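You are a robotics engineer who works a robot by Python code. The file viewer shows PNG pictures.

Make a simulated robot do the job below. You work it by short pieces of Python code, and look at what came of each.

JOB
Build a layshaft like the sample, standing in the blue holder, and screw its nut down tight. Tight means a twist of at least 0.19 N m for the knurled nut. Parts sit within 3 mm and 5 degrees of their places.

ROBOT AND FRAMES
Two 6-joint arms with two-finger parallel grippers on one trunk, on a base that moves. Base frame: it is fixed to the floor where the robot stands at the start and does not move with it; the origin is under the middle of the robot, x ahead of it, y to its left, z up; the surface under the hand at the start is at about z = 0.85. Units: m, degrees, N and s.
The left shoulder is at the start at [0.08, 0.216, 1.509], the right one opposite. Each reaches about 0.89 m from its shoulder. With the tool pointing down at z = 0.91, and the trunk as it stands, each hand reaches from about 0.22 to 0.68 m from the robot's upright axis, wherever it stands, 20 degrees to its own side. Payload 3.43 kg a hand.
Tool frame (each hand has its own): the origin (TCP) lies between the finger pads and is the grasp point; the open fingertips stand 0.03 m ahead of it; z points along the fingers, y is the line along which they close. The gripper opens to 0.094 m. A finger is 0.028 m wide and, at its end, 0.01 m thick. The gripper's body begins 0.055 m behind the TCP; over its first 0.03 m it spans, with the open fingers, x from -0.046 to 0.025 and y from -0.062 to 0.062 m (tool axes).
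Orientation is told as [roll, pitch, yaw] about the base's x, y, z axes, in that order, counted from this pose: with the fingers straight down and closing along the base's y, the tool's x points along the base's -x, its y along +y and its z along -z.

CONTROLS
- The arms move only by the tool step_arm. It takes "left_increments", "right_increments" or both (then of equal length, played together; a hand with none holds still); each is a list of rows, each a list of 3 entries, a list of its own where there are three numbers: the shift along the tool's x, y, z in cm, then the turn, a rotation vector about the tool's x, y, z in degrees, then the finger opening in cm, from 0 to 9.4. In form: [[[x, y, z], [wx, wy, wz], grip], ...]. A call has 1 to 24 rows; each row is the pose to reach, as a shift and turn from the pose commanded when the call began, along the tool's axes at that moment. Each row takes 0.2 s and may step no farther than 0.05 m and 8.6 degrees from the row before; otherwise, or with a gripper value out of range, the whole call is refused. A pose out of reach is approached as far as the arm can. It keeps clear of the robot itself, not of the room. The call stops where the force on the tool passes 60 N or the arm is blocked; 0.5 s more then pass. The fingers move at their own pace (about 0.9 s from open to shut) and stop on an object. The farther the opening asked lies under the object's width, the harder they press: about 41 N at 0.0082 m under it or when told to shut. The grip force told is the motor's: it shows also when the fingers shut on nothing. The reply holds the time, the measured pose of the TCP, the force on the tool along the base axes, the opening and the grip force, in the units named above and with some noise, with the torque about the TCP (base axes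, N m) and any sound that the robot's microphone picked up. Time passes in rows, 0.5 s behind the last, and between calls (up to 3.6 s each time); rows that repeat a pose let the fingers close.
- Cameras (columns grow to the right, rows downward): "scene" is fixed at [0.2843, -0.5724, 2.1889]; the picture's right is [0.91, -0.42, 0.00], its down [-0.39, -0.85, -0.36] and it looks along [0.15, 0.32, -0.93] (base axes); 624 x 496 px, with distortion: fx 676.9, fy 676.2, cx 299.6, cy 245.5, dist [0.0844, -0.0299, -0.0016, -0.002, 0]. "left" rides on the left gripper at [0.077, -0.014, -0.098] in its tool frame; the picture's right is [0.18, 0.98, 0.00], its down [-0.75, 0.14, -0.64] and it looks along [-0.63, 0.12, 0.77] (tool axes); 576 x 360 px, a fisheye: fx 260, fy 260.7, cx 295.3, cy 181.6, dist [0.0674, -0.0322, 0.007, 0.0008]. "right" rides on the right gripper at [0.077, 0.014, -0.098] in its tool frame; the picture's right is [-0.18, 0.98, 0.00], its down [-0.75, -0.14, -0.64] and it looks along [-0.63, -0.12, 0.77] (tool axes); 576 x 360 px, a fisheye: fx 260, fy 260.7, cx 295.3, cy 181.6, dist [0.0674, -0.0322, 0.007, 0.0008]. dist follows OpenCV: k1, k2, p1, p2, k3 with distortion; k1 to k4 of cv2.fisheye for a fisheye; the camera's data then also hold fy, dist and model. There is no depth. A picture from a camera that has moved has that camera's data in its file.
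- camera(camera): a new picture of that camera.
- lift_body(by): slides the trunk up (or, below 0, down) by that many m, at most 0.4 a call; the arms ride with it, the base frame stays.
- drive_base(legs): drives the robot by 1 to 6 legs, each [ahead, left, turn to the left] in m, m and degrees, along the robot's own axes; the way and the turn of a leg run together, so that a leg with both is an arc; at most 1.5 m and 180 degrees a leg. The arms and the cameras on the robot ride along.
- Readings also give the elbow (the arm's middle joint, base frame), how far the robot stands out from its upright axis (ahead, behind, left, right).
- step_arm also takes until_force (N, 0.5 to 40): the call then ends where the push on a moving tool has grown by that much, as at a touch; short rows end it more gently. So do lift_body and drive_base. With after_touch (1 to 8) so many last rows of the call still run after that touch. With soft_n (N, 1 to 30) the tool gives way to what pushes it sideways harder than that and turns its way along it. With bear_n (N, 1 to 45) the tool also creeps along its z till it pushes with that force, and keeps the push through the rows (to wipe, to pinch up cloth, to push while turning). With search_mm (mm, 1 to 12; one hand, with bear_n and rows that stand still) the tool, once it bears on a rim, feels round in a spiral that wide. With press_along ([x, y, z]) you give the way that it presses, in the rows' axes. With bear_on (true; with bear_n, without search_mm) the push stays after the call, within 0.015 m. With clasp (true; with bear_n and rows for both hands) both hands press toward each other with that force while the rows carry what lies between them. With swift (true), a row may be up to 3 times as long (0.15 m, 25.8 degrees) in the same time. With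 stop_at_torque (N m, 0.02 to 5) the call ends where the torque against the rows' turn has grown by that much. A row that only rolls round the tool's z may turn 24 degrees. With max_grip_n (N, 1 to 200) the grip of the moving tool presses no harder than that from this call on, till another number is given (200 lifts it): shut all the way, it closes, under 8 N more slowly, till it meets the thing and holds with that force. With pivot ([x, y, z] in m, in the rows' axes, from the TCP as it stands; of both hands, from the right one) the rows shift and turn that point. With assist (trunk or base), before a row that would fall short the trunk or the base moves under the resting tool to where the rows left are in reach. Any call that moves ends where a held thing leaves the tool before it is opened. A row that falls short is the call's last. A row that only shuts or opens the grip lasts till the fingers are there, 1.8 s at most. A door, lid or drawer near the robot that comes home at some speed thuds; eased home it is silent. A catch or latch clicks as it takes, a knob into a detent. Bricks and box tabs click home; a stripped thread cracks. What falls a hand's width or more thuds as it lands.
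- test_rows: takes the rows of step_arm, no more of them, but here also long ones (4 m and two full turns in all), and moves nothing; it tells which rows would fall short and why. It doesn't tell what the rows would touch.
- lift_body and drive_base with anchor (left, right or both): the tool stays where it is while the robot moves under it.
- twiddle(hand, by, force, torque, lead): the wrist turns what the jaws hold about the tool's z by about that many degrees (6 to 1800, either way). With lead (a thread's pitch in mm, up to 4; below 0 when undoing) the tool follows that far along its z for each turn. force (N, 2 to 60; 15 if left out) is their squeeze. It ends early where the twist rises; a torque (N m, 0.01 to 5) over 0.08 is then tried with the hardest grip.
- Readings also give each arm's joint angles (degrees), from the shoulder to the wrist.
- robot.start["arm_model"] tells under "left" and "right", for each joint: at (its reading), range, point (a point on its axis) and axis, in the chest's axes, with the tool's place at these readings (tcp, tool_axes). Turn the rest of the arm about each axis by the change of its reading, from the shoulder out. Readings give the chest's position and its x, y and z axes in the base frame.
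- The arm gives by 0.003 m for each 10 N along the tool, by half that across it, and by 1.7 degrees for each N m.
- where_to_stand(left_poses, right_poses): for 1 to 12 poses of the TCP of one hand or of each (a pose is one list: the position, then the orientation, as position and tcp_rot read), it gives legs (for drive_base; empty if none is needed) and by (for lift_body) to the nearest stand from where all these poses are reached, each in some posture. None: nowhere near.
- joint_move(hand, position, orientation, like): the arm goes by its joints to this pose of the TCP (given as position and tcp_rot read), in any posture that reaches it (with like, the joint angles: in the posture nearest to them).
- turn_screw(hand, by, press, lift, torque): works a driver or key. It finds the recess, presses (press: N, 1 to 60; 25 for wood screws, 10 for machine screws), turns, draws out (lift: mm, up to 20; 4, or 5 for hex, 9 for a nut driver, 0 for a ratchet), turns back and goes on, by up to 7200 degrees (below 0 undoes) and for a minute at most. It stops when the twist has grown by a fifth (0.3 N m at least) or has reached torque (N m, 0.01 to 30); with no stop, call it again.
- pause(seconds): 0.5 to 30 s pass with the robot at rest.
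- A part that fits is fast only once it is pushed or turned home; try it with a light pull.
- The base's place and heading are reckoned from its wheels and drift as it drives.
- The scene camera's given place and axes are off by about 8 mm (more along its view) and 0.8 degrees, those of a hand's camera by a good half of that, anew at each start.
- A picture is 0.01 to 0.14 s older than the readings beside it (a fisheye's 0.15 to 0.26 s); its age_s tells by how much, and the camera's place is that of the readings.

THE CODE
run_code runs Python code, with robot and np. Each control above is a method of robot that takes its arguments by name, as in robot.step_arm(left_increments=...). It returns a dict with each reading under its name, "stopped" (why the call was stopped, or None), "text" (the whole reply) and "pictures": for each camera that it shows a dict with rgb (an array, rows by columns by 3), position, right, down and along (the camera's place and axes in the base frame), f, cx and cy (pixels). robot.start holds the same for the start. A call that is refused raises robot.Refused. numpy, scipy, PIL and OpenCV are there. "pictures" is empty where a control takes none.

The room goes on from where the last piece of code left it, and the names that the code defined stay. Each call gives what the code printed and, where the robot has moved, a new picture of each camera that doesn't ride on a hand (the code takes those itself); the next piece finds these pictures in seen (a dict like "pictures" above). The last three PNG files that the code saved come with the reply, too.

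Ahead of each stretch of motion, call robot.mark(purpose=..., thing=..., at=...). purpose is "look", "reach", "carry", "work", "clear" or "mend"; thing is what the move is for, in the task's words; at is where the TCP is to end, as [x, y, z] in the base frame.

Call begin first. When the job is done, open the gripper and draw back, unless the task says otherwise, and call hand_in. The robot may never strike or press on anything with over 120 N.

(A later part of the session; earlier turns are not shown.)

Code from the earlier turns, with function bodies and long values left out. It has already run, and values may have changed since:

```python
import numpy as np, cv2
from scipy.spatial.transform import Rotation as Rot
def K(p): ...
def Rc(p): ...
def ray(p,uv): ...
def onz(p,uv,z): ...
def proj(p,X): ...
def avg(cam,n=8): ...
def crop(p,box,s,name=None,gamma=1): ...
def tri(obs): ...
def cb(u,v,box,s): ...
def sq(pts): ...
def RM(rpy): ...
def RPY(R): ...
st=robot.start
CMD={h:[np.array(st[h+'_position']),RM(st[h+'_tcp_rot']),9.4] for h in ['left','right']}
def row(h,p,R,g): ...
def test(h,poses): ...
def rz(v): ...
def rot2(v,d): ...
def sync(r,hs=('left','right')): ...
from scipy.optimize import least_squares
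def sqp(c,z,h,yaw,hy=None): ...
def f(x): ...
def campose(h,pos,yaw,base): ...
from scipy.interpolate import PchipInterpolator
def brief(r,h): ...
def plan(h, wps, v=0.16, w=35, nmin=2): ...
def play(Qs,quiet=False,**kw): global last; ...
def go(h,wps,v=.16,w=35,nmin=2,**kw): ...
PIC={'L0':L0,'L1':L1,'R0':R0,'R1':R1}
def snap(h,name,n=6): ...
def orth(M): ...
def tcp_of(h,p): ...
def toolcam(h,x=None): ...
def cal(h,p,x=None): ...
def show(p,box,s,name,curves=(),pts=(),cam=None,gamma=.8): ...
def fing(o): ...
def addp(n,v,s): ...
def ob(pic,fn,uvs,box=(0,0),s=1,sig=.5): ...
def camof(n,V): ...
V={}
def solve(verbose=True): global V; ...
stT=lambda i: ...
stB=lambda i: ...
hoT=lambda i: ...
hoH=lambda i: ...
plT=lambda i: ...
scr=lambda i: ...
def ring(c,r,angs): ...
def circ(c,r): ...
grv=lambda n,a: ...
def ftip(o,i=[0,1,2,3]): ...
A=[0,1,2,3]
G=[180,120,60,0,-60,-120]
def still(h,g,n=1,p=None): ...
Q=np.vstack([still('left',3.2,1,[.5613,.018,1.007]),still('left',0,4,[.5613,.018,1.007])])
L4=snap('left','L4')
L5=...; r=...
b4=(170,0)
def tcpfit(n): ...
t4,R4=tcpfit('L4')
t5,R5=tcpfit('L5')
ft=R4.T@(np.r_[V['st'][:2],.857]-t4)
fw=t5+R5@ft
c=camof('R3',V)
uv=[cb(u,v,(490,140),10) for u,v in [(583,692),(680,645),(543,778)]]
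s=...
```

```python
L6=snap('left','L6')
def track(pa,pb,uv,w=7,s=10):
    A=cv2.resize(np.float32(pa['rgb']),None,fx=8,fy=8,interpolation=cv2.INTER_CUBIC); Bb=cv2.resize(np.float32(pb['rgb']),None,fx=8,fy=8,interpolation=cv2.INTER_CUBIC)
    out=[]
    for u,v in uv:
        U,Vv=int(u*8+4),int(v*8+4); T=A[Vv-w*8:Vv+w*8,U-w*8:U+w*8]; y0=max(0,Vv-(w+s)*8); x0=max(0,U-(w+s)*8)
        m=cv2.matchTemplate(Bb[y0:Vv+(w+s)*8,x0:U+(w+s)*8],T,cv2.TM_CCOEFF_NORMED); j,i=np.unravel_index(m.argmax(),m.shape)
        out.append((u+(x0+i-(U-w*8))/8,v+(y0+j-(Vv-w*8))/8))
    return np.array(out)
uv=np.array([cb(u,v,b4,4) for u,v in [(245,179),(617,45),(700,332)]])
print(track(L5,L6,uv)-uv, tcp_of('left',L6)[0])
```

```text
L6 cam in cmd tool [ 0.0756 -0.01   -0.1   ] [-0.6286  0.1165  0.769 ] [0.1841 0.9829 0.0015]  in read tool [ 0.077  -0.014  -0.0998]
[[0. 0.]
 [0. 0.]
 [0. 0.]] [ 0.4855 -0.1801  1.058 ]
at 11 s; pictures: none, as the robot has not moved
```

```python
CMD['left'][0]=np.array([.4852,-.1807,1.057]); 
r=go('left',[(.4819,-.1833,1.049,-17.5,0)],v=.03)
L7=snap('left','L7'); R4=snap('right','R4')
def findscr(n,ids,ref='L5'):
    # screw heads: centroid of the non-blue blob near the prediction
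    p=PIC[n]; c=camof(n,V); pr=proj(c,scr(ids)(V)); out=[]
    a=p['rgb']; blue=(a[...,2]-a[...,0])/(a.sum(2)/3+15)
    for u,v in pr:
        rad=260*.0075/np.linalg.norm(c['position']-scr(ids)(V)[len(out)])+1
        for it in range(6):
            yy,xx=np.mgrid[:360,:576]; m=(np.hypot(xx-u,yy-v)<rad)*np.clip((.55-blue)/.4,0,1)
            u,v=(m*xx).sum()/m.sum(),(m*yy).sum()/m.sum()
        out.append((u,v))
    return np.array(out),pr
print(findscr('L5',[0,1,2]),uv)
u7=track(L5,L7,uv); print(u7,findscr('L7',[0,1,2]))
ob('L7',scr([0,1,2]),u7,sig=.25); solve(False)
t,R=tcpfit('L7'); print(t,RPY(R),'foot',t+R@ft,'hole',V['ho'][:3])
crop(R4,(490,140,576,260),10,'c.png',.8)
```

```text
left t 12.2 stop None pos [0.4807, -0.1831, 1.0494] rot [-0.1, 0.1, -17.4] F [-0.4, 0.0, -11.9] T [-0.02, 0.0, -0.01] open 0.0228 grip 40.7 J [-29.8, 25.8, 0.0, 81.0, 0.1, -106.9, 12.2] chest [-0.0381, -0.1487, 1.5089]
   cmd [ 0.4819 -0.1833  1.049 ] [  0.    0.  -17.5]
L7 cam in cmd tool [ 0.0788 -0.016  -0.0984] [-0.6297  0.1173  0.7679] [0.1847 0.9828 0.0013]  in read tool [ 0.0778 -0.0159 -0.0978]
R4 cam in cmd tool [ 0.0752  0.0146 -0.0982] [-0.6296 -0.1172  0.768 ] [-0.183   0.9831  0.0001]  in read tool [ 0.0783  0.0153 -0.0984]
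(array([[230.961 ,  44.3147],
       [323.7126,  10.6168],
       [344.5485,  82.644 ]]), array([[230.6846,  44.5513],
       [323.6938,  10.7779],
       [344.6841,  82.7173]])) [[230.875  44.375]
 [323.875  10.875]
 [344.625  82.625]]
[[234.     49.25 ]
 [328.75   16.   ]
 [349.125  88.5  ]] (array([[234.1142,  49.2377],
       [328.5145,  15.9122],
       [349.1635,  88.4975]]), array([[234.6019,  50.8446],
       [329.8495,  16.9979],
       [350.2727,  89.9688]]))
left [-0.0014  0.0033  0.0012  0.0002 -0.0036 -0.0003] +- [0.0008 0.0004 0.0012 0.0023 0.0033 0.002 ]
right [-0.     -0.0056 -0.0038  0.0056  0.0025 -0.0006] +- [0.0008 0.0005 0.0012 0.0028 0.0036 0.002 ]
S0 [ 0.0018  0.0007  0.0128 -0.0094 -0.0007 -0.0056] +- [0.0057 0.0051 0.0054 0.0042 0.0043 0.0025]
drift [-0.0011  0.0024 -0.0009] +- [0.001  0.0015 0.0022]
tz [0.8497] +- [0.0016]
yaw [12.2821] +- [0.1257]
st [0.5607 0.0176 0.8796 0.0361] +- [0.001  0.0005 0.0015 0.0001]
tip [0.5607 0.018  1.0252] +- [0.0009 0.0004 0.0014]
ho [ 0.4817 -0.1834  0.8898  0.0339  0.0137] +- [0.0009 0.0006 0.0014 0.0002 0.0005]
pl [0.8608 0.0545 0.0642] +- [0.0016 0.0004 0.0004]
sc [0.865  0.0419 0.0521] +- [0.0014 0.0001 0.0002]
big [ 0.5513  0.2741  0.8777  0.0194 19.9743] +- [0.0011 0.0008 0.0018 0.0002 0.5182]
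fw [0.0138 0.0302 0.0007] +- [0.0002 0.0007 0.0003]
[('TL', 0.5), ('TL', 0.25), ('TL', 0.22), ('L1', 0.87), ('L1', 0.21), ('L1', 0.48), ('L1', 0.3), ('L2', 0.33), ('L2', 0.14), ('L2', 0.16), ('L2', 0.12), ('L2', 0.12), ('L2', 0.16), ('L2', 0.17), ('L0', 0.29), ('L0', 0.2), ('L1', 0.21), ('L2', 0.21), ('L0', 0.33), ('S0', 0.18), ('S0', 0.27), ('S0', 0.37), ('S0', 0.08), ('S0', 0.4), ('S0', 0.65), ('R1', 0.11), ('R1', 0.3), ('R0', 0.19), ('R0', 0.45), ('R0', 0.48), ('R0', 0.45), ('TR', 0.37), ('TR', 0.33), ('L3', 0.26), ('L3', 0.24), ('L3', 0.19), ('TL', 0.39), ('L4', 0.22), ('L4', 0.23), ('L4', 0.18), ('L5', 0.2), ('L5', 0.6), ('L5', 0.31), ('R3', 0.17), ('R3', 0.25), ('L7', 0.14)]
[ 0.4803 -0.1843  1.0504] [ -0.1337  -0.0024 -17.4291] foot [ 0.48   -0.1849  0.8986] hole [ 0.4817 -0.1834  0.8898]
at 12 s; pictures: scene, c.png
```

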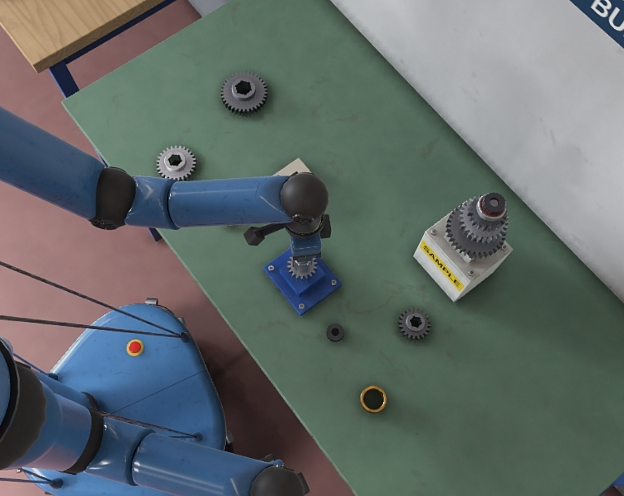

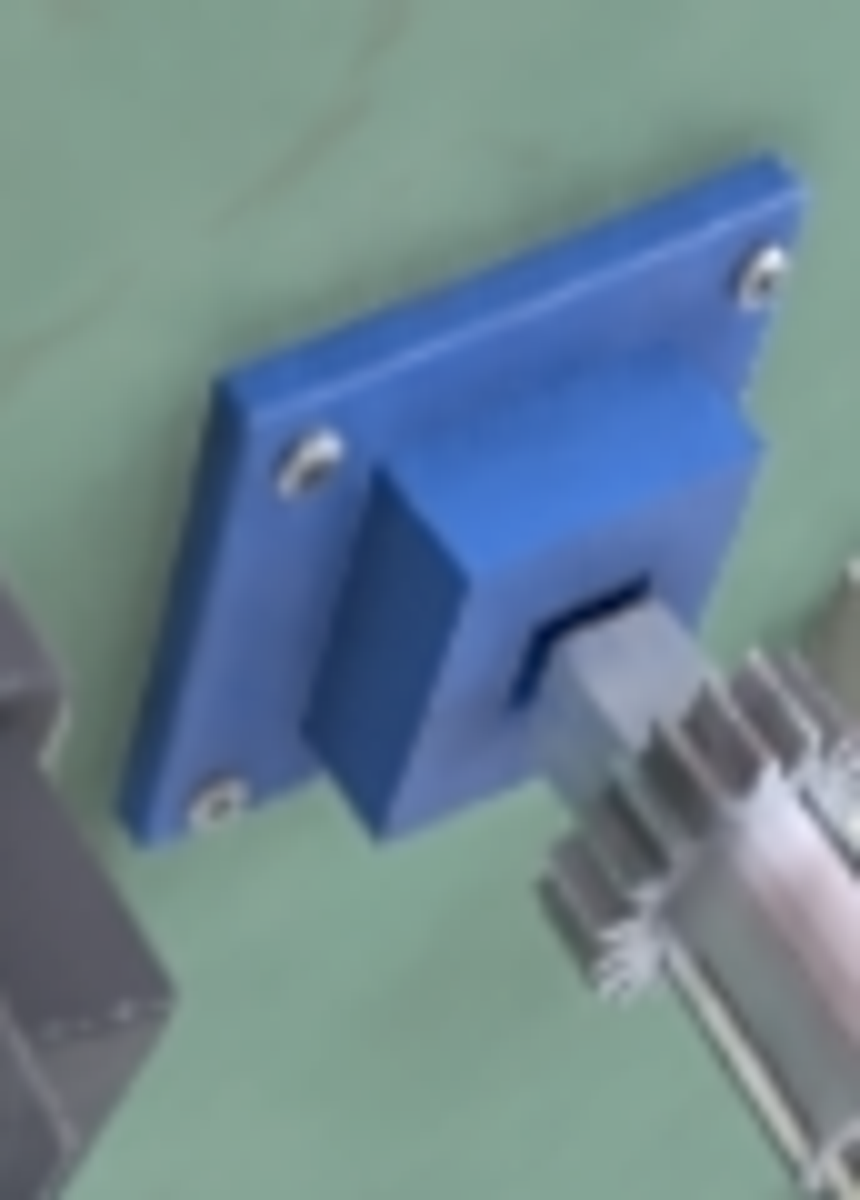

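```python
CMD['left'][0]=np.array([.4803,-.1842,1.050])
r=go('left',[(.4819,-.1829,1.047,-17.5,0),(.4819,-.1829,1.04,-17.5,0),(.4819,-.1829,1.015,-17.5,0)],v=.015,until_force=9)
print(r['text'])
L8=snap('left','L8'); R5=snap('right','R5')
crop(R5,(490,140,576,260),10,'c.png',.8); crop(L8,(170,0,420,300),4,'b.png',.8)
```

```text
STOPPED stopped in row 13 (left hand): the force on the tool changed by as much as was asked; the commanded pose now lies on the row's line, as far along as the tool got
left t 15.4 stop stopped in row 13 (left hand): the force on the tool changed by as much as was asked; the commanded pose now lies on the row's line, as far along as the tool got pos [0.4828, -0.1828, 1.0187] rot [0.2, 0.1, -17.5] F [-0.3, 0.6, -10.4] T [0.18, -0.12, -0.04] open 0.0228 grip 41.0 J [-29.8, 25.4, 0.0, 76.2, -0.2, -101.7, 12.1] chest [-0.038, -0.1483, 1.5088]
   cmd [ 0.4819 -0.1829  1.015 ] [  0.    0.  -17.5]
clock: 15.4
left_position: [0.4828, -0.1828, 1.0187]
left_tcp_rot: [0.2, 0.1, -17.5]
left_contact_force: [-0.3, 0.6, -10.4]
left_wrist_torque: [0.18, -0.12, -0.04]
left_opening: 0.0228
left_finger_force: 41.0
left_joint angles: [-29.8, 25.4, 0.0, 76.2, -0.2, -101.7, 12.1]
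left_elbow: [0.2038, -0.0255, 1.197]
right_position: [0.2668, -0.553, 0.9995]
right_tcp_rot: [0.1, 0.2, 0.2]
right_contact_force: [-0.7, 0.0, -0.1]
right_wrist_torque: [-0.03, -0.02, 0.01]
right_opening: 0.094
right_finger_force: 0.0
right_joint angles: [40.3, -9.3, 0.0, 116.7, 0.0, -107.4, -40.3]
right_elbow: [0.0229, -0.3486, 1.147]
left joints allow a turn about the tool's z of: [180.0, -160.0]
trunk travel left (down, up): [-0.84, 0.0]
robot x, y, heading: [-0.0391, -0.1494, 0.4]
stands out: [0.574, 0.376, 0.344, 0.466]
chest position: [-0.038, -0.1483, 1.5088]
chest axes: [[1.0, 0.0023, -0.0013], [-0.0023, 1.0, -0.0001], [0.0013, 0.0001, 1.0]]
stopped in row 13 (left hand): the force on the tool changed by as much as was asked; the commanded pose now lies on the row's line, as far along as the tool got
L8 cam in cmd tool [ 0.0764 -0.0153 -0.1019] [-0.6285  0.1216  0.7682] [ 0.1841  0.9829 -0.0049]  in read tool [ 0.0774 -0.0153 -0.0981]
R5 cam in cmd tool [ 0.0752  0.0149 -0.0982] [-0.6295 -0.1173  0.7681] [-0.1831  0.9831  0.0002]  in read tool [ 0.0783  0.0153 -0.0984]
at 15 s; pictures: scene, c.png, b.png
```

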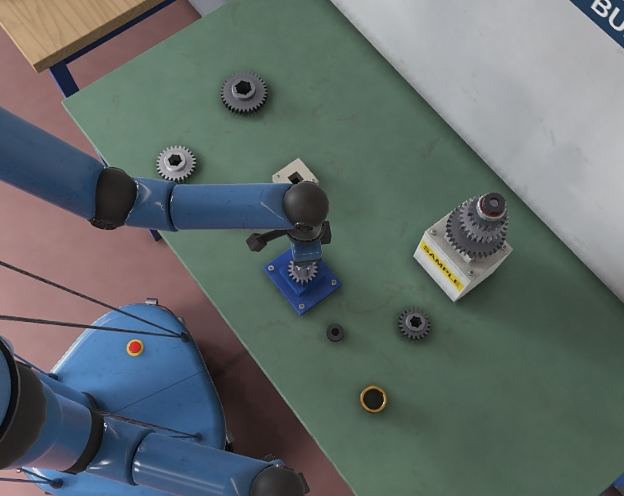

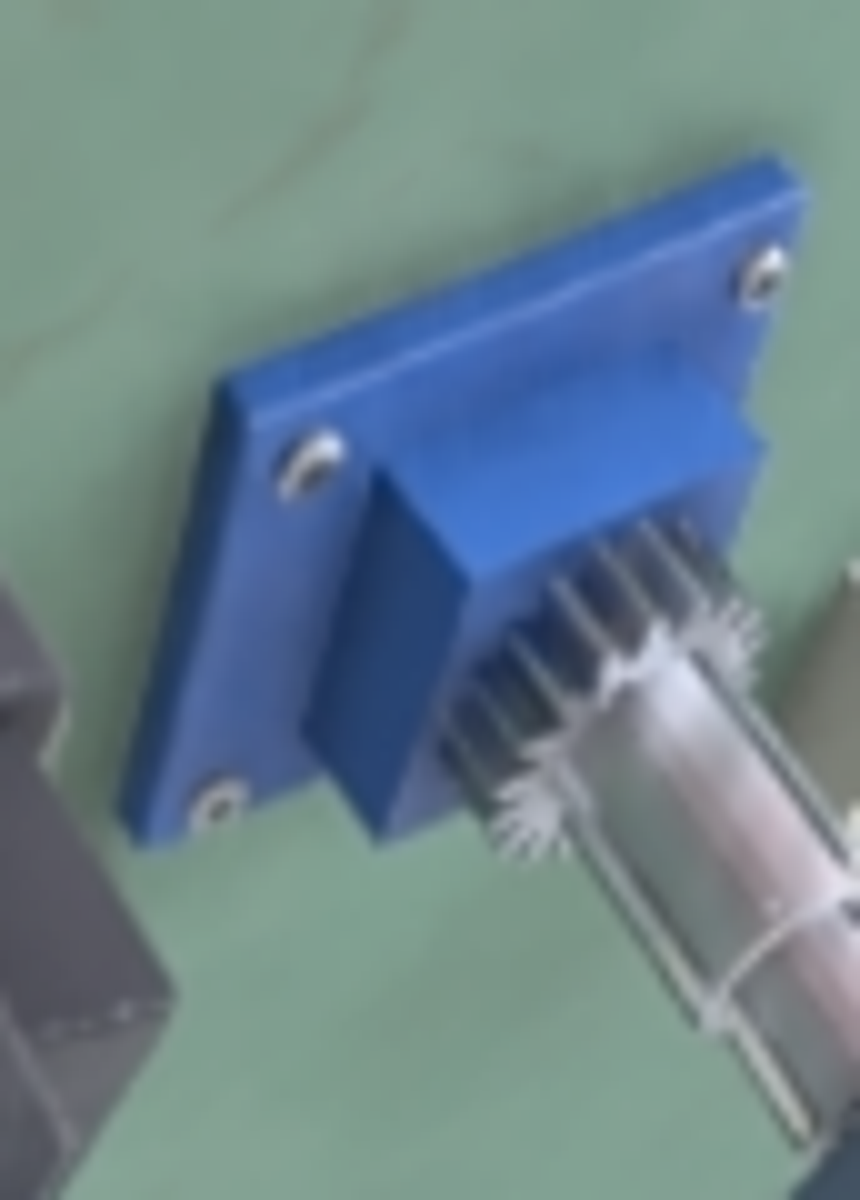

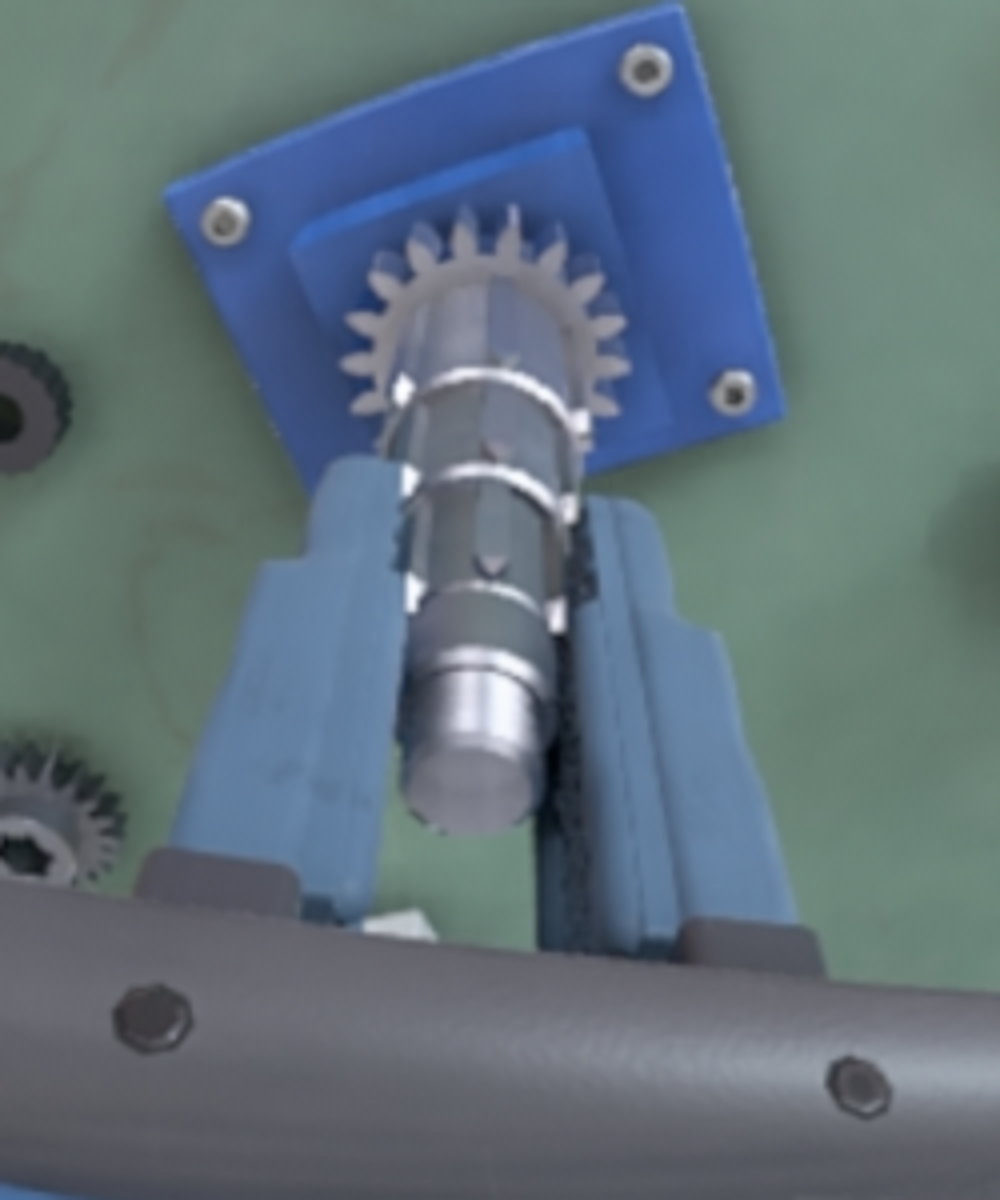

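```python
u8,pr=findscr('L8',[0,1,2]); print(u8,pr); ob('L8',scr([0,1,2]),u8,sig=.25)
CMD['left'][0]=np.array([.4822,-.1830,1.0188])
def plan(h,wps,v=0.16,w=35,nmin=2):
    p0,Ra,g0=CMD[h]
    W=[np.r_[p0,RPY(Ra),g0]]
    for q in wps:
        o=[0,0,q[3]] if np.isscalar(q[3]) else list(q[3]); W.append(np.r_[q[:3],o,q[4]])
    W=np.array(W); d=np.diff(W,axis=0)
    T=np.r_[0,np.cumsum(np.maximum(np.maximum(np.linalg.norm(d[:,:3],axis=1)/v,np.linalg.norm(d[:,3:6],axis=1)/w),1e-3))]
    f=PchipInterpolator(T,W); n=max(nmin,int(np.ceil(T[-1]/.2+1.2)))
    while True:
        sp=np.ones(n); sp[0]=sp[-1]=.5
        if n>=6: sp[-1]=.25; sp[-2]=.65
        Q=f(np.cumsum(sp)/sp.sum()*T[-1]); D=np.diff(np.vstack([W[0],Q]),axis=0)
        if np.linalg.norm(D[:,:3],axis=1).max()<.048 and np.linalg.norm(D[:,3:6],axis=1).max()<8.3: break
        n+=1
    return Q
def release_go(h,g,wps,v=.16,w=35,nopen=3,**kw):
    CMD[h][2]=g
    return play({h:np.vstack([still(h,g,nopen),plan(h,wps,v,w)])},**kw)
print(test('left',[(.5513,.2741,.95,20),(.5513,.2741,.896,20)]))
robot.mark(purpose='clear',thing='shaft',at=[.4822,-.183,1.082])
r=release_go('left',4.6,[(.4822,-.183,1.082,-17.5,5.5)],v=.1)
L9=snap('left','L9')
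robot.mark(purpose='reach',thing='big gear',at=[.5513,.2741,.896])
r=go('left',[(.495,-.10,1.08,-11,6.5),(.545,.23,.99,17,7.6),(.5513,.2741,.94,20,7.6)],v=.2)
L10=snap('left','L10')
crop(L9,(200,0,400,180),6,'a.png',.8)
g=V['big']
show(L10,(170,20,420,260),5,'b.png',[circ(g[:3],.027),circ([g[0],g[1],.864],.052)],[grv('big',G)(V)],cam=camof('L10',V))
```

```text
[[225.874   54.9302]
 [331.0122  16.9666]
 [352.8505  97.6576]] [[225.3116  55.0257]
 [331.0558  16.7981]
 [353.2104  97.5076]]
every row is in reach
left t 18.7 stop None pos [0.4811, -0.1843, 1.0814] rot [0.2, 0.1, -17.5] F [0.6, 0.2, 0.2] T [-0.01, -0.02, 0.01] open 0.0552 grip 0.1 J [-29.8, 27.3, 0.0, 84.4, -0.2, -111.8, 12.1] chest [-0.0388, -0.149, 1.5092]
   cmd [ 0.4822 -0.183   1.082 ] [  0.    0.  -17.5]
L9 cam in cmd tool [ 0.0779 -0.0163 -0.0969] [-0.6305  0.1211  0.7667] [ 0.1846  0.9828 -0.0036]  in read tool [ 0.0774 -0.0144 -0.0974]
left t 22.0 stop None pos [0.5509, 0.2745, 0.9411] rot [-0.1, -0.2, 20.1] F [0.0, -0.1, -0.2] T [0.01, -0.01, 0.02] open 0.0761 grip 0.2 J [22.0, 36.2, 0.0, 43.8, 0.1, -79.8, -2.1] chest [-0.0388, -0.149, 1.5092]
   cmd [0.5513 0.2741 0.94  ] [ 0.  0. 20.]
L10 cam in cmd tool [ 0.0792 -0.013  -0.0991] [-0.6316  0.1185  0.7661] [0.1857 0.9826 0.001 ]  in read tool [ 0.0787 -0.0135 -0.0983]
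at 22 s; pictures: scene, a.png, b.png
```

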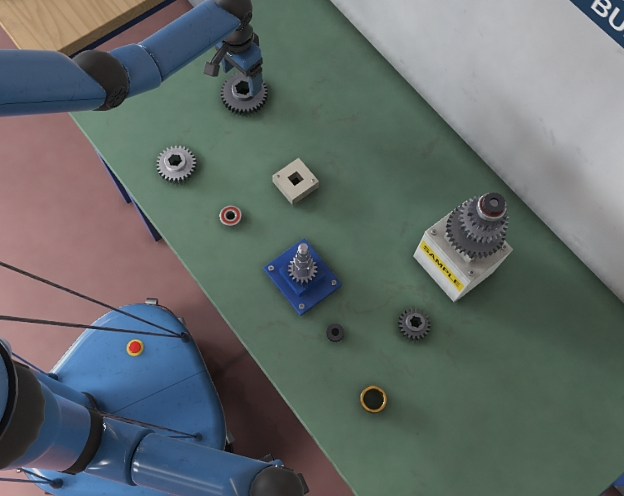

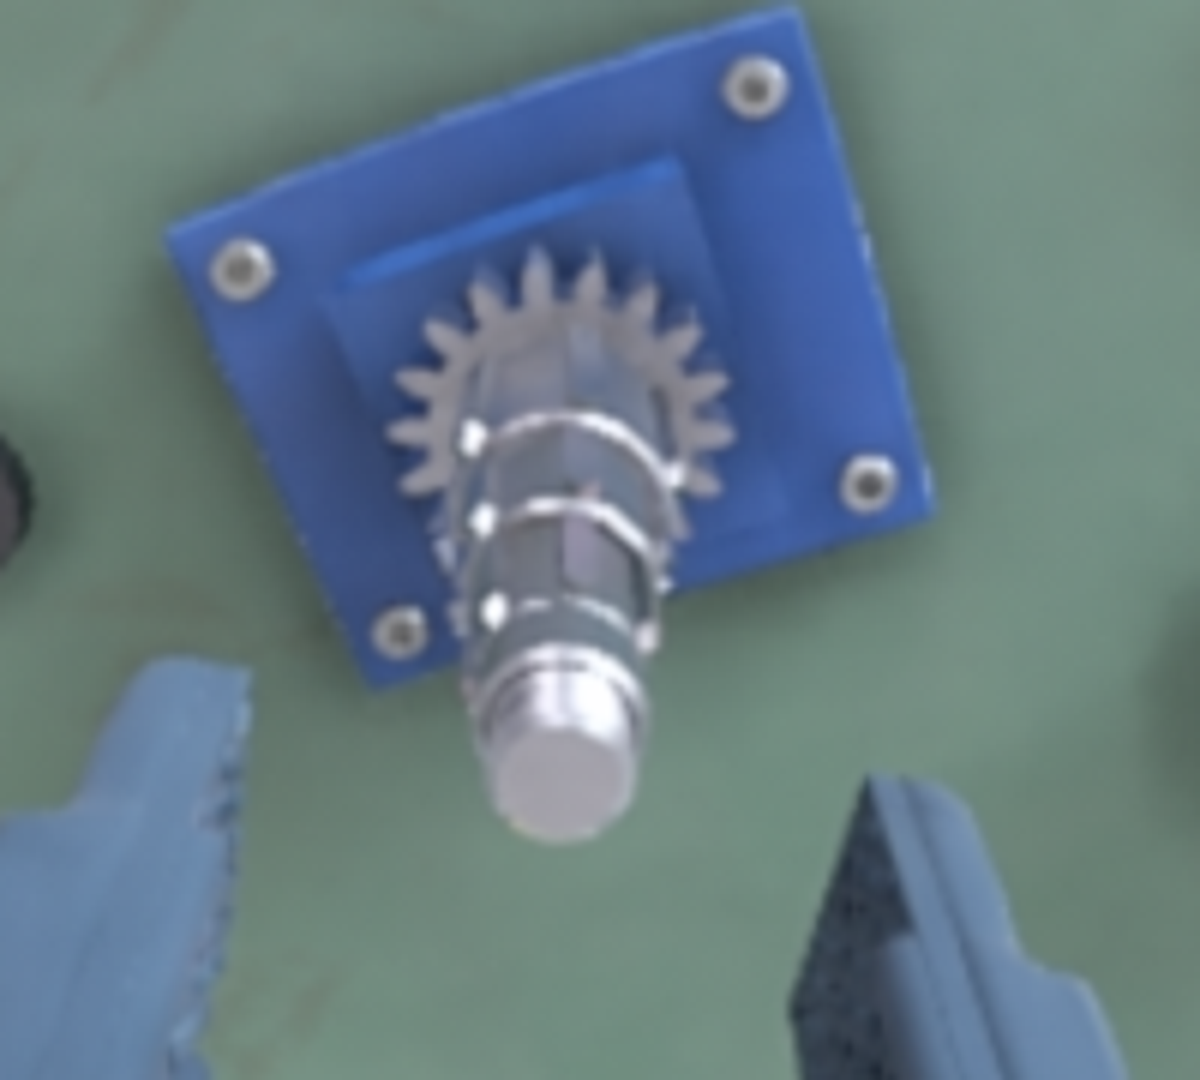

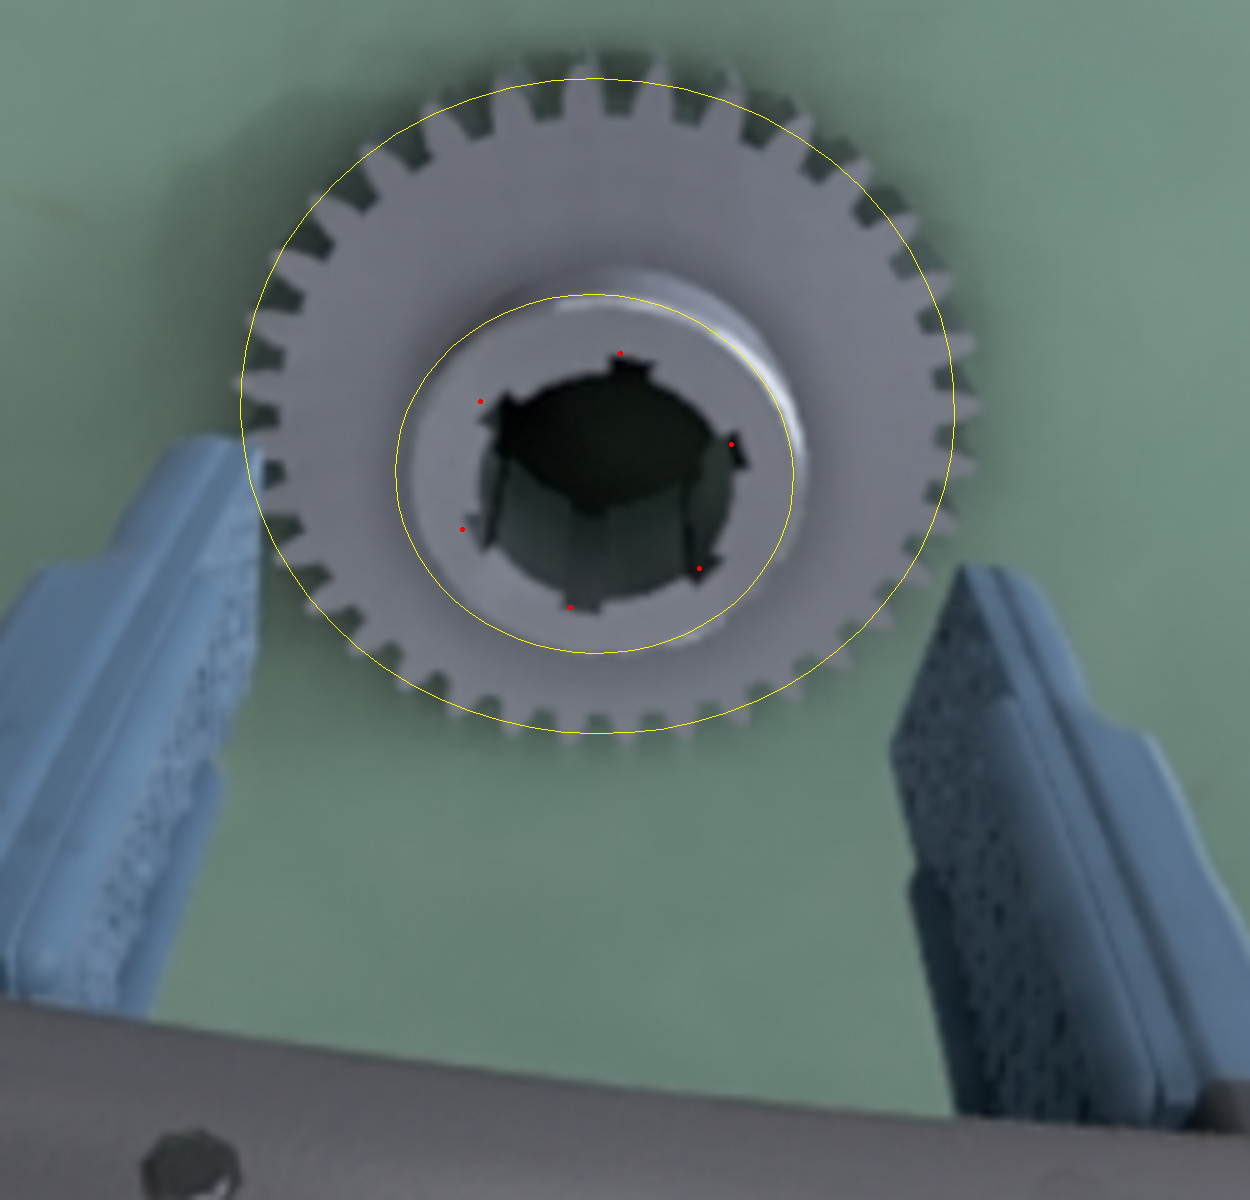

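```python
b10=(170,20)
ob('L10',grv('big',G),[(632,357),(742,449),(711,574),(582,613),(474,534),(492,405)],b10,5,.3)
addp('tip2',[.482,-.183,1.035],.01)
ob('L9',scr(A),[(241,270),(755,87),(868,484),(400,633)],(200,0),6,.25); ob('L9',lambda W:W['tip2'],[(563,783)],(200,0),6,.3)
solve(False)
c=camof('L10',V)
tt=[cb(u,v,b10,5) for u,v in [(588,55),(660,55),(733,70),(978,343),(983,407),(233,383),(570,745),(627,747),(310,607),(890,622),(313,198),(915,218)]]
s=least_squares(lambda x:np.linalg.norm(onz(c,tt,x[0])[:,:2]-V['big'][:2],axis=1)-x[1],[.864,.052]); print(s.x,s.fun)
c=camof('L2',V)
tt=[cb(u,v,(420,55),10) for u,v in [(185,535),(182,597),(200,462),(272,333),(370,232),(497,165),(620,158),(718,203),(810,360),(805,465),(480,832),(380,838)]]
s=least_squares(lambda x:np.linalg.norm(onz(c,tt,x[0])[:,:2]-V['big'][:2],axis=1)-x[1],[.864,.052]); print(s.x,s.fun)
for n in ['L8','L9','L10']: t,R=tcpfit(n); print(n,t,RPY(R),PIC[n]['cmd'][0],PIC[n]['read'])
print(R.T@(V['big'][:3]-t))
```

```text
left [-0.0013  0.0031  0.0007 -0.0008 -0.0017 -0.0012] +- [0.0007 0.0004 0.0012 0.0021 0.003  0.0018]
right [ 0.0001 -0.0055 -0.0041  0.0058  0.0026 -0.0009] +- [0.0008 0.0005 0.0012 0.0028 0.0036 0.0019]
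S0 [ 0.0022 -0.0003  0.0123 -0.0085 -0.0006 -0.0049] +- [0.0057 0.0051 0.0053 0.0042 0.0043 0.0023]
drift [-0.0011  0.0027 -0.0006] +- [0.001  0.0015 0.0022]
tz [0.8497] +- [0.0016]
yaw [12.3065] +- [0.1101]
st [0.5604 0.018  0.8797 0.0361] +- [0.0009 0.0005 0.0015 0.0001]
tip [0.5607 0.0182 1.0254] +- [0.0009 0.0004 0.0014]
ho [ 0.4815 -0.183   0.8899  0.0339  0.0137] +- [0.0009 0.0005 0.0014 0.0002 0.0005]
pl [0.8609 0.0545 0.0642] +- [0.0016 0.0004 0.0004]
sc [0.8651 0.0419 0.052 ] +- [0.0014 0.0001 0.0001]
big [ 0.5507  0.2747  0.8782  0.0194 20.0524] +- [0.001  0.0007 0.0018 0.0002 0.2624]
fw [0.0138 0.0302 0.0009] +- [0.0002 0.0007 0.0003]
tip2 [ 0.4824 -0.1828  1.0352] +- [0.0048 0.0008 0.0088]
[('TL', 0.52), ('TL', 0.25), ('TL', 0.21), ('L1', 0.9), ('L1', 0.24), ('L1', 0.46), ('L1', 0.26), ('L2', 0.33), ('L2', 0.16), ('L2', 0.16), ('L2', 0.09), ('L2', 0.15), ('L2', 0.14), ('L2', 0.18), ('L0', 0.28), ('L0', 0.21), ('L1', 0.22), ('L2', 0.22), ('L0', 0.31), ('S0', 0.14), ('S0', 0.26), ('S0', 0.38), ('S0', 0.1), ('S0', 0.41), ('S0', 0.63), ('R1', 0.13), ('R1', 0.29), ('R0', 0.22), ('R0', 0.45), ('R0', 0.5), ('R0', 0.47), ('TR', 0.38), ('TR', 0.33), ('L3', 0.28), ('L3', 0.24), ('L3', 0.2), ('TL', 0.39), ('L4', 0.24), ('L4', 0.25), ('L4', 0.15), ('L5', 0.22), ('L5', 0.62), ('L5', 0.32), ('R3', 0.17), ('R3', 0.24), ('L7', 0.11), ('L8', 0.12), ('L10', 0.14), ('L9', 0.13), ('L9', 0.0)]
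[0.8622 0.0552] [ 0.0002  0.0006  0.0008  0.0002  0.      0.0002  0.0004  0.0005 -0.0001 -0.0009 -0.0009 -0.001 ]
[0.8622 0.0538] [ 0.0007  0.0007  0.0009 -0.0005 -0.0008 -0.0006 -0.0004 -0.0003  0.0006 -0.0006 -0.0001  0.0004]
L8 [ 0.4822 -0.1838  1.0194] [  0.1551   0.1489 -17.4735] [ 0.4819 -0.1829  1.015 ] ([0.4828, -0.1828, 1.0187], [0.2, 0.1, -17.5])
L9 [ 0.4802 -0.1849  1.0815] [  0.0632   0.057  -17.4876] [ 0.4822 -0.183   1.082 ] ([0.4811, -0.1843, 1.0814], [0.2, 0.1, -17.5])
L10 [0.5492 0.2737 0.9412] [-0.1879 -0.0689 20.0665] [0.5513 0.2741 0.94  ] ([0.5509, 0.2745, 0.9411], [-0.1, -0.2, 20.1])
[-0.0016  0.0006  0.063 ]
at 22 s; pictures: none, as the robot has not moved
```

```python
CMD['left'][0]=CMD['left'][0]+[-.0015,-.0007,.0003]
r=go('left',[(.5507,.2744,.92,20,7.2),(.5507,.2744,.8958,20,6.8)],v=.05)
if abs(r['left_contact_force'][2])<4:
    r=play({'left':still('left',0,3)})
L11=snap('left','L11')
crop(L11,(150,40,430,270),5,'b.png',.8)
```

```text
left t 23.4 stop None pos [0.5513, 0.2742, 0.8988] rot [0.0, -0.2, 20.1] F [-0.2, -0.3, -0.5] T [0.02, -0.01, -0.02] open 0.0677 grip 0.1 J [21.9, 50.8, 0.0, 6.1, 0.0, -56.8, -2.0] chest [-0.0383, -0.149, 1.5096]
   cmd [0.5507 0.2744 0.8958] [ 0.  0. 20.]
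left t 25.2 stop None pos [0.5508, 0.2742, 0.8986] rot [0.0, -0.2, 20.1] F [-0.2, 0.1, 0.3] T [0.0, 0.0, 0.0] open 0.0537 grip 41.3 J [21.9, 51.1, 0.0, 5.4, 0.0, -56.3, -1.9] chest [-0.0386, -0.1487, 1.5097]
   cmd [0.5507 0.2744 0.8958] [ 0.  0. 20.]
L11 cam in cmd tool [ 0.0774 -0.0149 -0.1011] [-0.6333  0.1192  0.7647] [0.1865 0.9824 0.0014]  in read tool [ 0.0771 -0.0146 -0.0986]
at 25 s; pictures: scene, b.png
```

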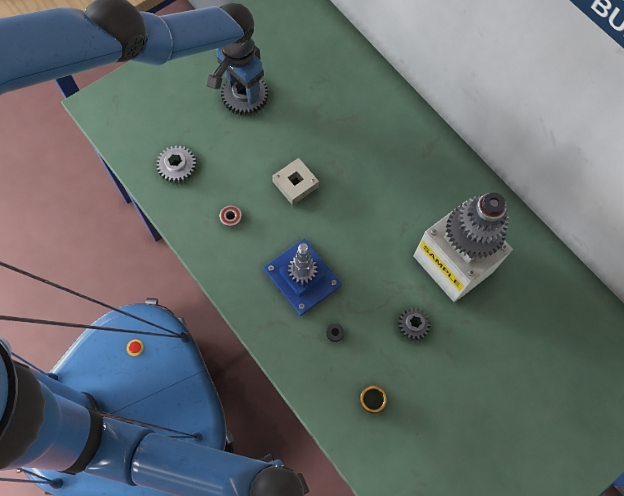

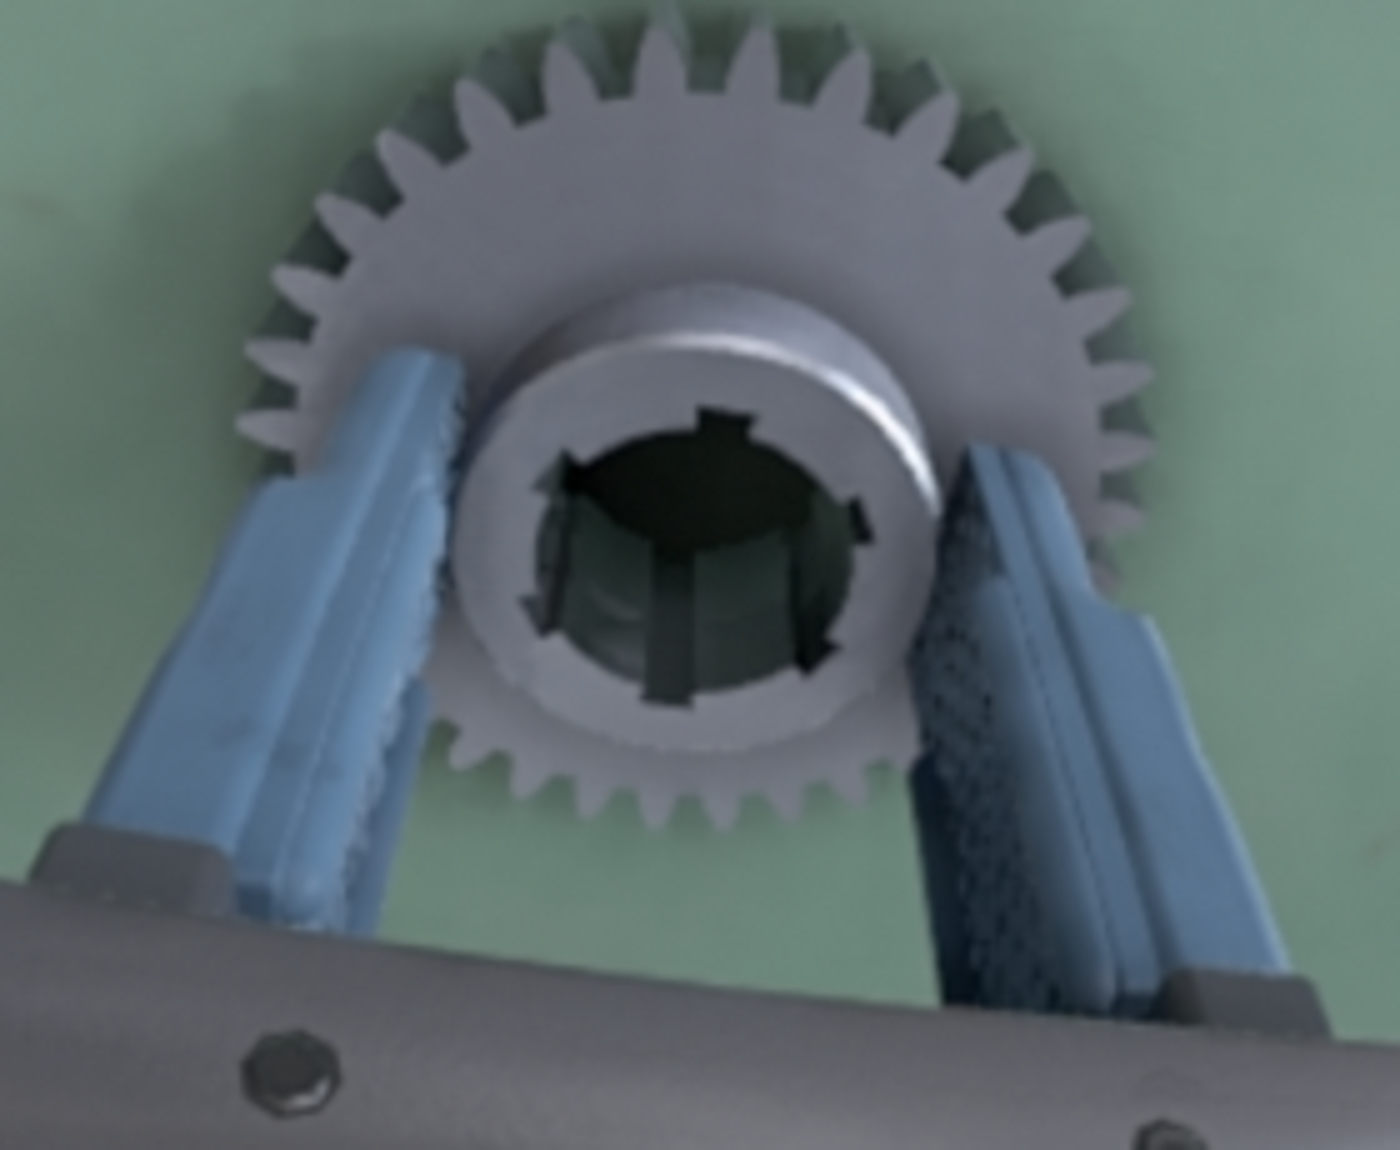

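```python
def ingrip(h,uv,angs,r=None,z=None):
    c=toolcam(h)
    f=lambda x:np.r_[(proj(c,ring(x[:3],x[3],x[4]+np.array(angs)))-uv).ravel(),0 if r is None else (x[3]-r)/.0002*.3,0 if z is None else (x[2]-z)/.001*.3]
    s=least_squares(f,[0,0,.02,r or .016,0]); print('in tool',s.x,np.abs(s.fun).max()); return s.x
GT=[0,60,120,180,240,300]
ug=np.array([cb(u,v,(150,40),5) for u,v in [(727,409),(866,518),(822,666),(667,704),(531,620),(548,470)]])
gx=ingrip('left',ug,GT,.0194,.0205)
print(test('left',[(.55,0,1.075,-4),(.515,-.11,1.093,-13),(.482,-.183,1.093,-17.6)]))
robot.mark(purpose='carry',thing='big gear',at=[.4818,-.183,.955])
r=go('left',[(.549,.272,.915,20,0)],v=.04)
print(r['text'].split('\n')[-1])
if r['left_contact_force'][2]<-3 and not r['stopped']:
    r=go('left',[(.552,.2,.98,14,0),(.548,0,1.078,-4,0),(.515,-.11,1.093,-13,0),(.4818,-.183,1.092,-17.6,0)],v=.16)
L12=snap('left','L12')
crop(L12,(150,0,430,270),5,'b.png',.8)
print(track(L11,L12,ug)-ug)
```

```text
in tool [-0.0021 -0.      0.0202  0.0195 -0.081 ] 0.7381232747663375
left hand would fall short: row 1, 2, 3 (row 1: joint 3 at its end (1 is at the shoulder); short by 0.324 m and 24.0 degrees; another posture of the arm reaches the last pose; with assist the robot looks for a place from which the rows are in reach)
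left t 25.8 stop None pos [0.5507, 0.2746, 0.8992] rot [0.0, 0.0, 20.1] F [-1.6, -1.6, -4.7] T [0.15, -0.04, 0.04] open 0.0538 grip 41.2 J [21.9, 52.9, 0.0, 1.6, 0.0, -54.4, -1.9] chest [-0.0379, -0.1469, 1.5094]
   cmd [0.549 0.272 0.915] [ 0.  0. 20.]
chest axes: [[1.0, 0.0022, -0.0013], [-0.0022, 1.0, -0.0007], [0.0013, 0.0007, 1.0]]
left t 26.2 stop None pos [0.5497, 0.2705, 0.9013] rot [0.0, 0.1, 20.1] F [-0.5, -0.8, -7.4] T [-0.02, 0.02, 0.0] open 0.0537 grip 41.0 J [21.7, 52.9, 0.0, 1.9, 0.0, -54.8, -1.7] chest [-0.038, -0.1468, 1.5095]
   cmd [ 0.4818 -0.183   1.092 ] [  0.    0.  -17.6]
L12 cam in cmd tool [0.1242 0.396  0.0942] [-0.4267  0.4779  0.7678] [0.7464 0.6655 0.0005]  in read tool [ 0.0759 -0.0133 -0.0964]
[[ 0.    -0.125]
 [ 0.     0.   ]
 [ 0.     0.   ]
 [ 0.     0.   ]
 [ 0.     0.   ]
 [ 0.125 -0.125]]
at 26 s; pictures: scene, b.png
```

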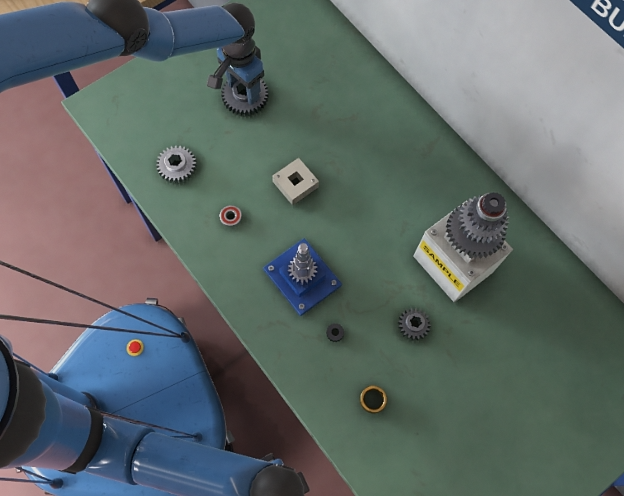

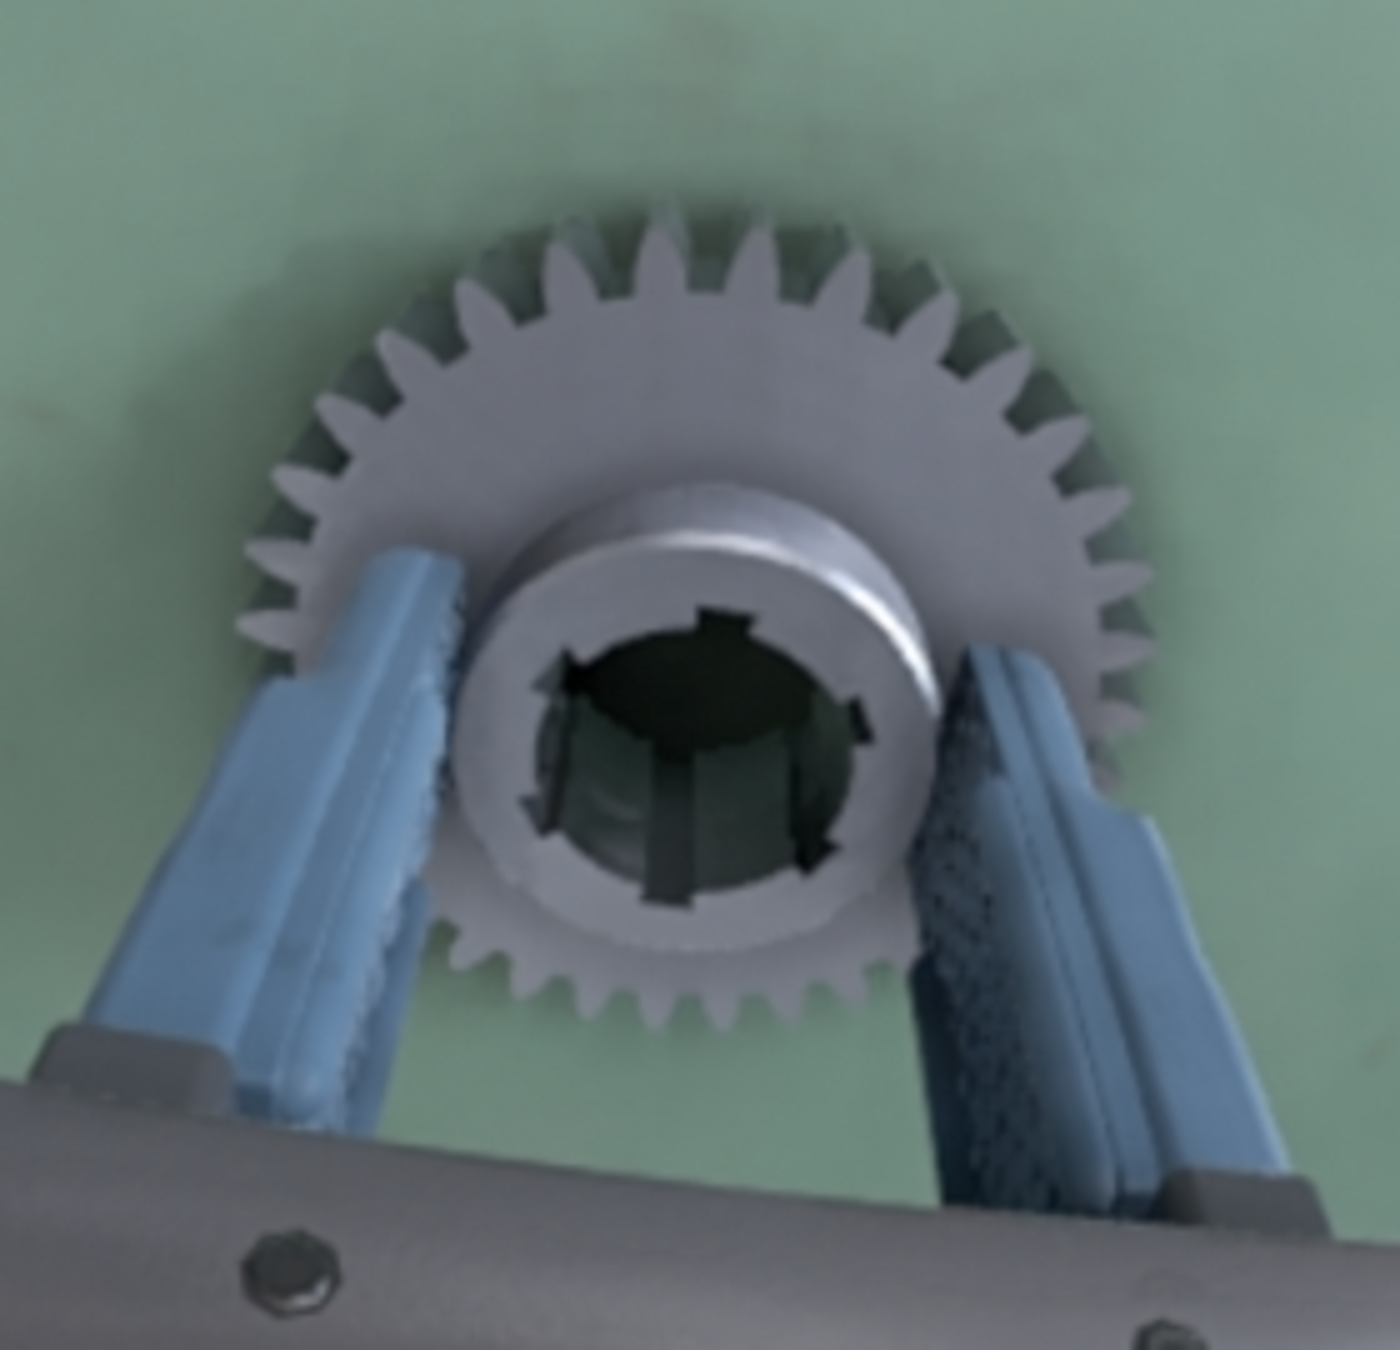

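```python
print(last['text'])
def fk(h,J,chest=np.array([-.0385,-.149,1.509])):
    m=st['arm_model'][h]; p=np.array(m['tcp']); R=np.array(m['tool_axes']).T
    for i in reversed(range(7)):
        Q=Rot.from_rotvec(np.array(m['axis'][i])*np.radians(J[i]-m['at'][i])).as_matrix(); o=np.array(m['point'][i]); p=o+Q@(p-o); R=Q@R
    return p+chest,R
def ik(h,p,yaw,J0):
    f=lambda x:np.r_[(fk(h,np.insert(x,2,0))[0]-p)*100,Rot.from_matrix(fk(h,np.insert(x,2,0))[1].T@RM([0,0,yaw])).as_rotvec()*10]
    return np.insert(least_squares(f,np.delete(J0,2)).x,2,0)
Ja=np.array(last['left_joint angles']); print(fk('left',Ja)[0])
for tgt,yw in [((.56,.2,1.0),14),((.548,0,1.078),-4),((.4818,-.183,1.092),-17.6)]:
    Jb=ik('left',tgt,yw,[10,30,0,60,0,-90,0]); print(Jb)
    print(np.array([fk('left',Ja+(Jb-Ja)*s)[0] for s in [0,.03,.1,.2,.4,.6,.8,1]]))
```

```text
clock: 26.2
left_position: [0.5497, 0.2705, 0.9013]
left_tcp_rot: [0.0, 0.1, 20.1]
left_contact_force: [-0.5, -0.8, -7.4]
left_wrist_torque: [-0.02, 0.02, 0.0]
left_opening: 0.0537
left_finger_force: 41.0
left_joint angles: [21.7, 52.9, 0.0, 1.9, 0.0, -54.8, -1.7]
left_elbow: [0.3272, 0.1814, 1.3199]
left hand out of reach, approached as far as the arm can: row 1 (row 1: joint 3 at its end (1 is at the shoulder); short by 0.013 m and 1.0 degrees)
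right_position: [0.264, -0.5521, 1.0004]
right_tcp_rot: [0.0, 0.2, 0.2]
right_contact_force: [0.4, 1.1, 0.0]
right_wrist_torque: [0.0, 0.03, 0.0]
right_opening: 0.094
right_finger_force: 0.1
right_joint angles: [40.3, -9.3, 0.0, 116.7, 0.0, -107.4, -40.3]
right_elbow: [0.0229, -0.3486, 1.147]
left joints allow a turn about the tool's z of: [170.0, -170.0]
trunk travel left (down, up): [-0.84, 0.0]
robot x, y, heading: [-0.0391, -0.1494, 0.4]
stands out: [0.646, 0.376, 0.473, 0.466]
chest position: [-0.038, -0.1468, 1.5095]
chest axes: [[1.0, 0.0023, -0.0012], [-0.0023, 1.0, -0.0008], [0.0012, 0.0008, 1.0]]
[0.5519 0.2698 0.902 ]
[ 14.4182  30.5416   0.      64.1394   0.0026 -94.6838  -0.418 ]
[[0.5519 0.2698 0.902 ]
 [0.5547 0.2687 0.9033]
 [0.5607 0.2657 0.907 ]
 [0.5678 0.2608 0.9134]
 [0.577  0.2489 0.9295]
 [0.579  0.2344 0.9498]
 [0.5734 0.218  0.9735]
 [0.56   0.2    1.    ]]
[  -7.491    27.638     0.       83.0583    0.0075 -110.6993    3.4937]
[[ 0.5519  0.2698  0.902 ]
 [ 0.5583  0.2633  0.9049]
 [ 0.572   0.2471  0.9126]
 [ 0.5882  0.222   0.9255]
 [ 0.6073  0.1667  0.9569]
 [ 0.6073  0.1081  0.9942]
 [ 0.5873  0.0509  1.0353]
 [ 0.548  -0.      1.078 ]]
[ -29.5382   27.4941    0.       85.9012    0.0121 -113.3969   11.943 ]
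[[ 0.5519  0.2698  0.902 ]
 [ 0.5608  0.2574  0.9052]
 [ 0.5794  0.2268  0.9138]
 [ 0.5999  0.1798  0.9279]
 [ 0.6177  0.0788  0.9623]
 [ 0.6025 -0.0227  1.0028]
 [ 0.5555 -0.1134  1.0468]
 [ 0.4818 -0.183   1.092 ]]
at 26 s; pictures: none, as the robot has not moved
```

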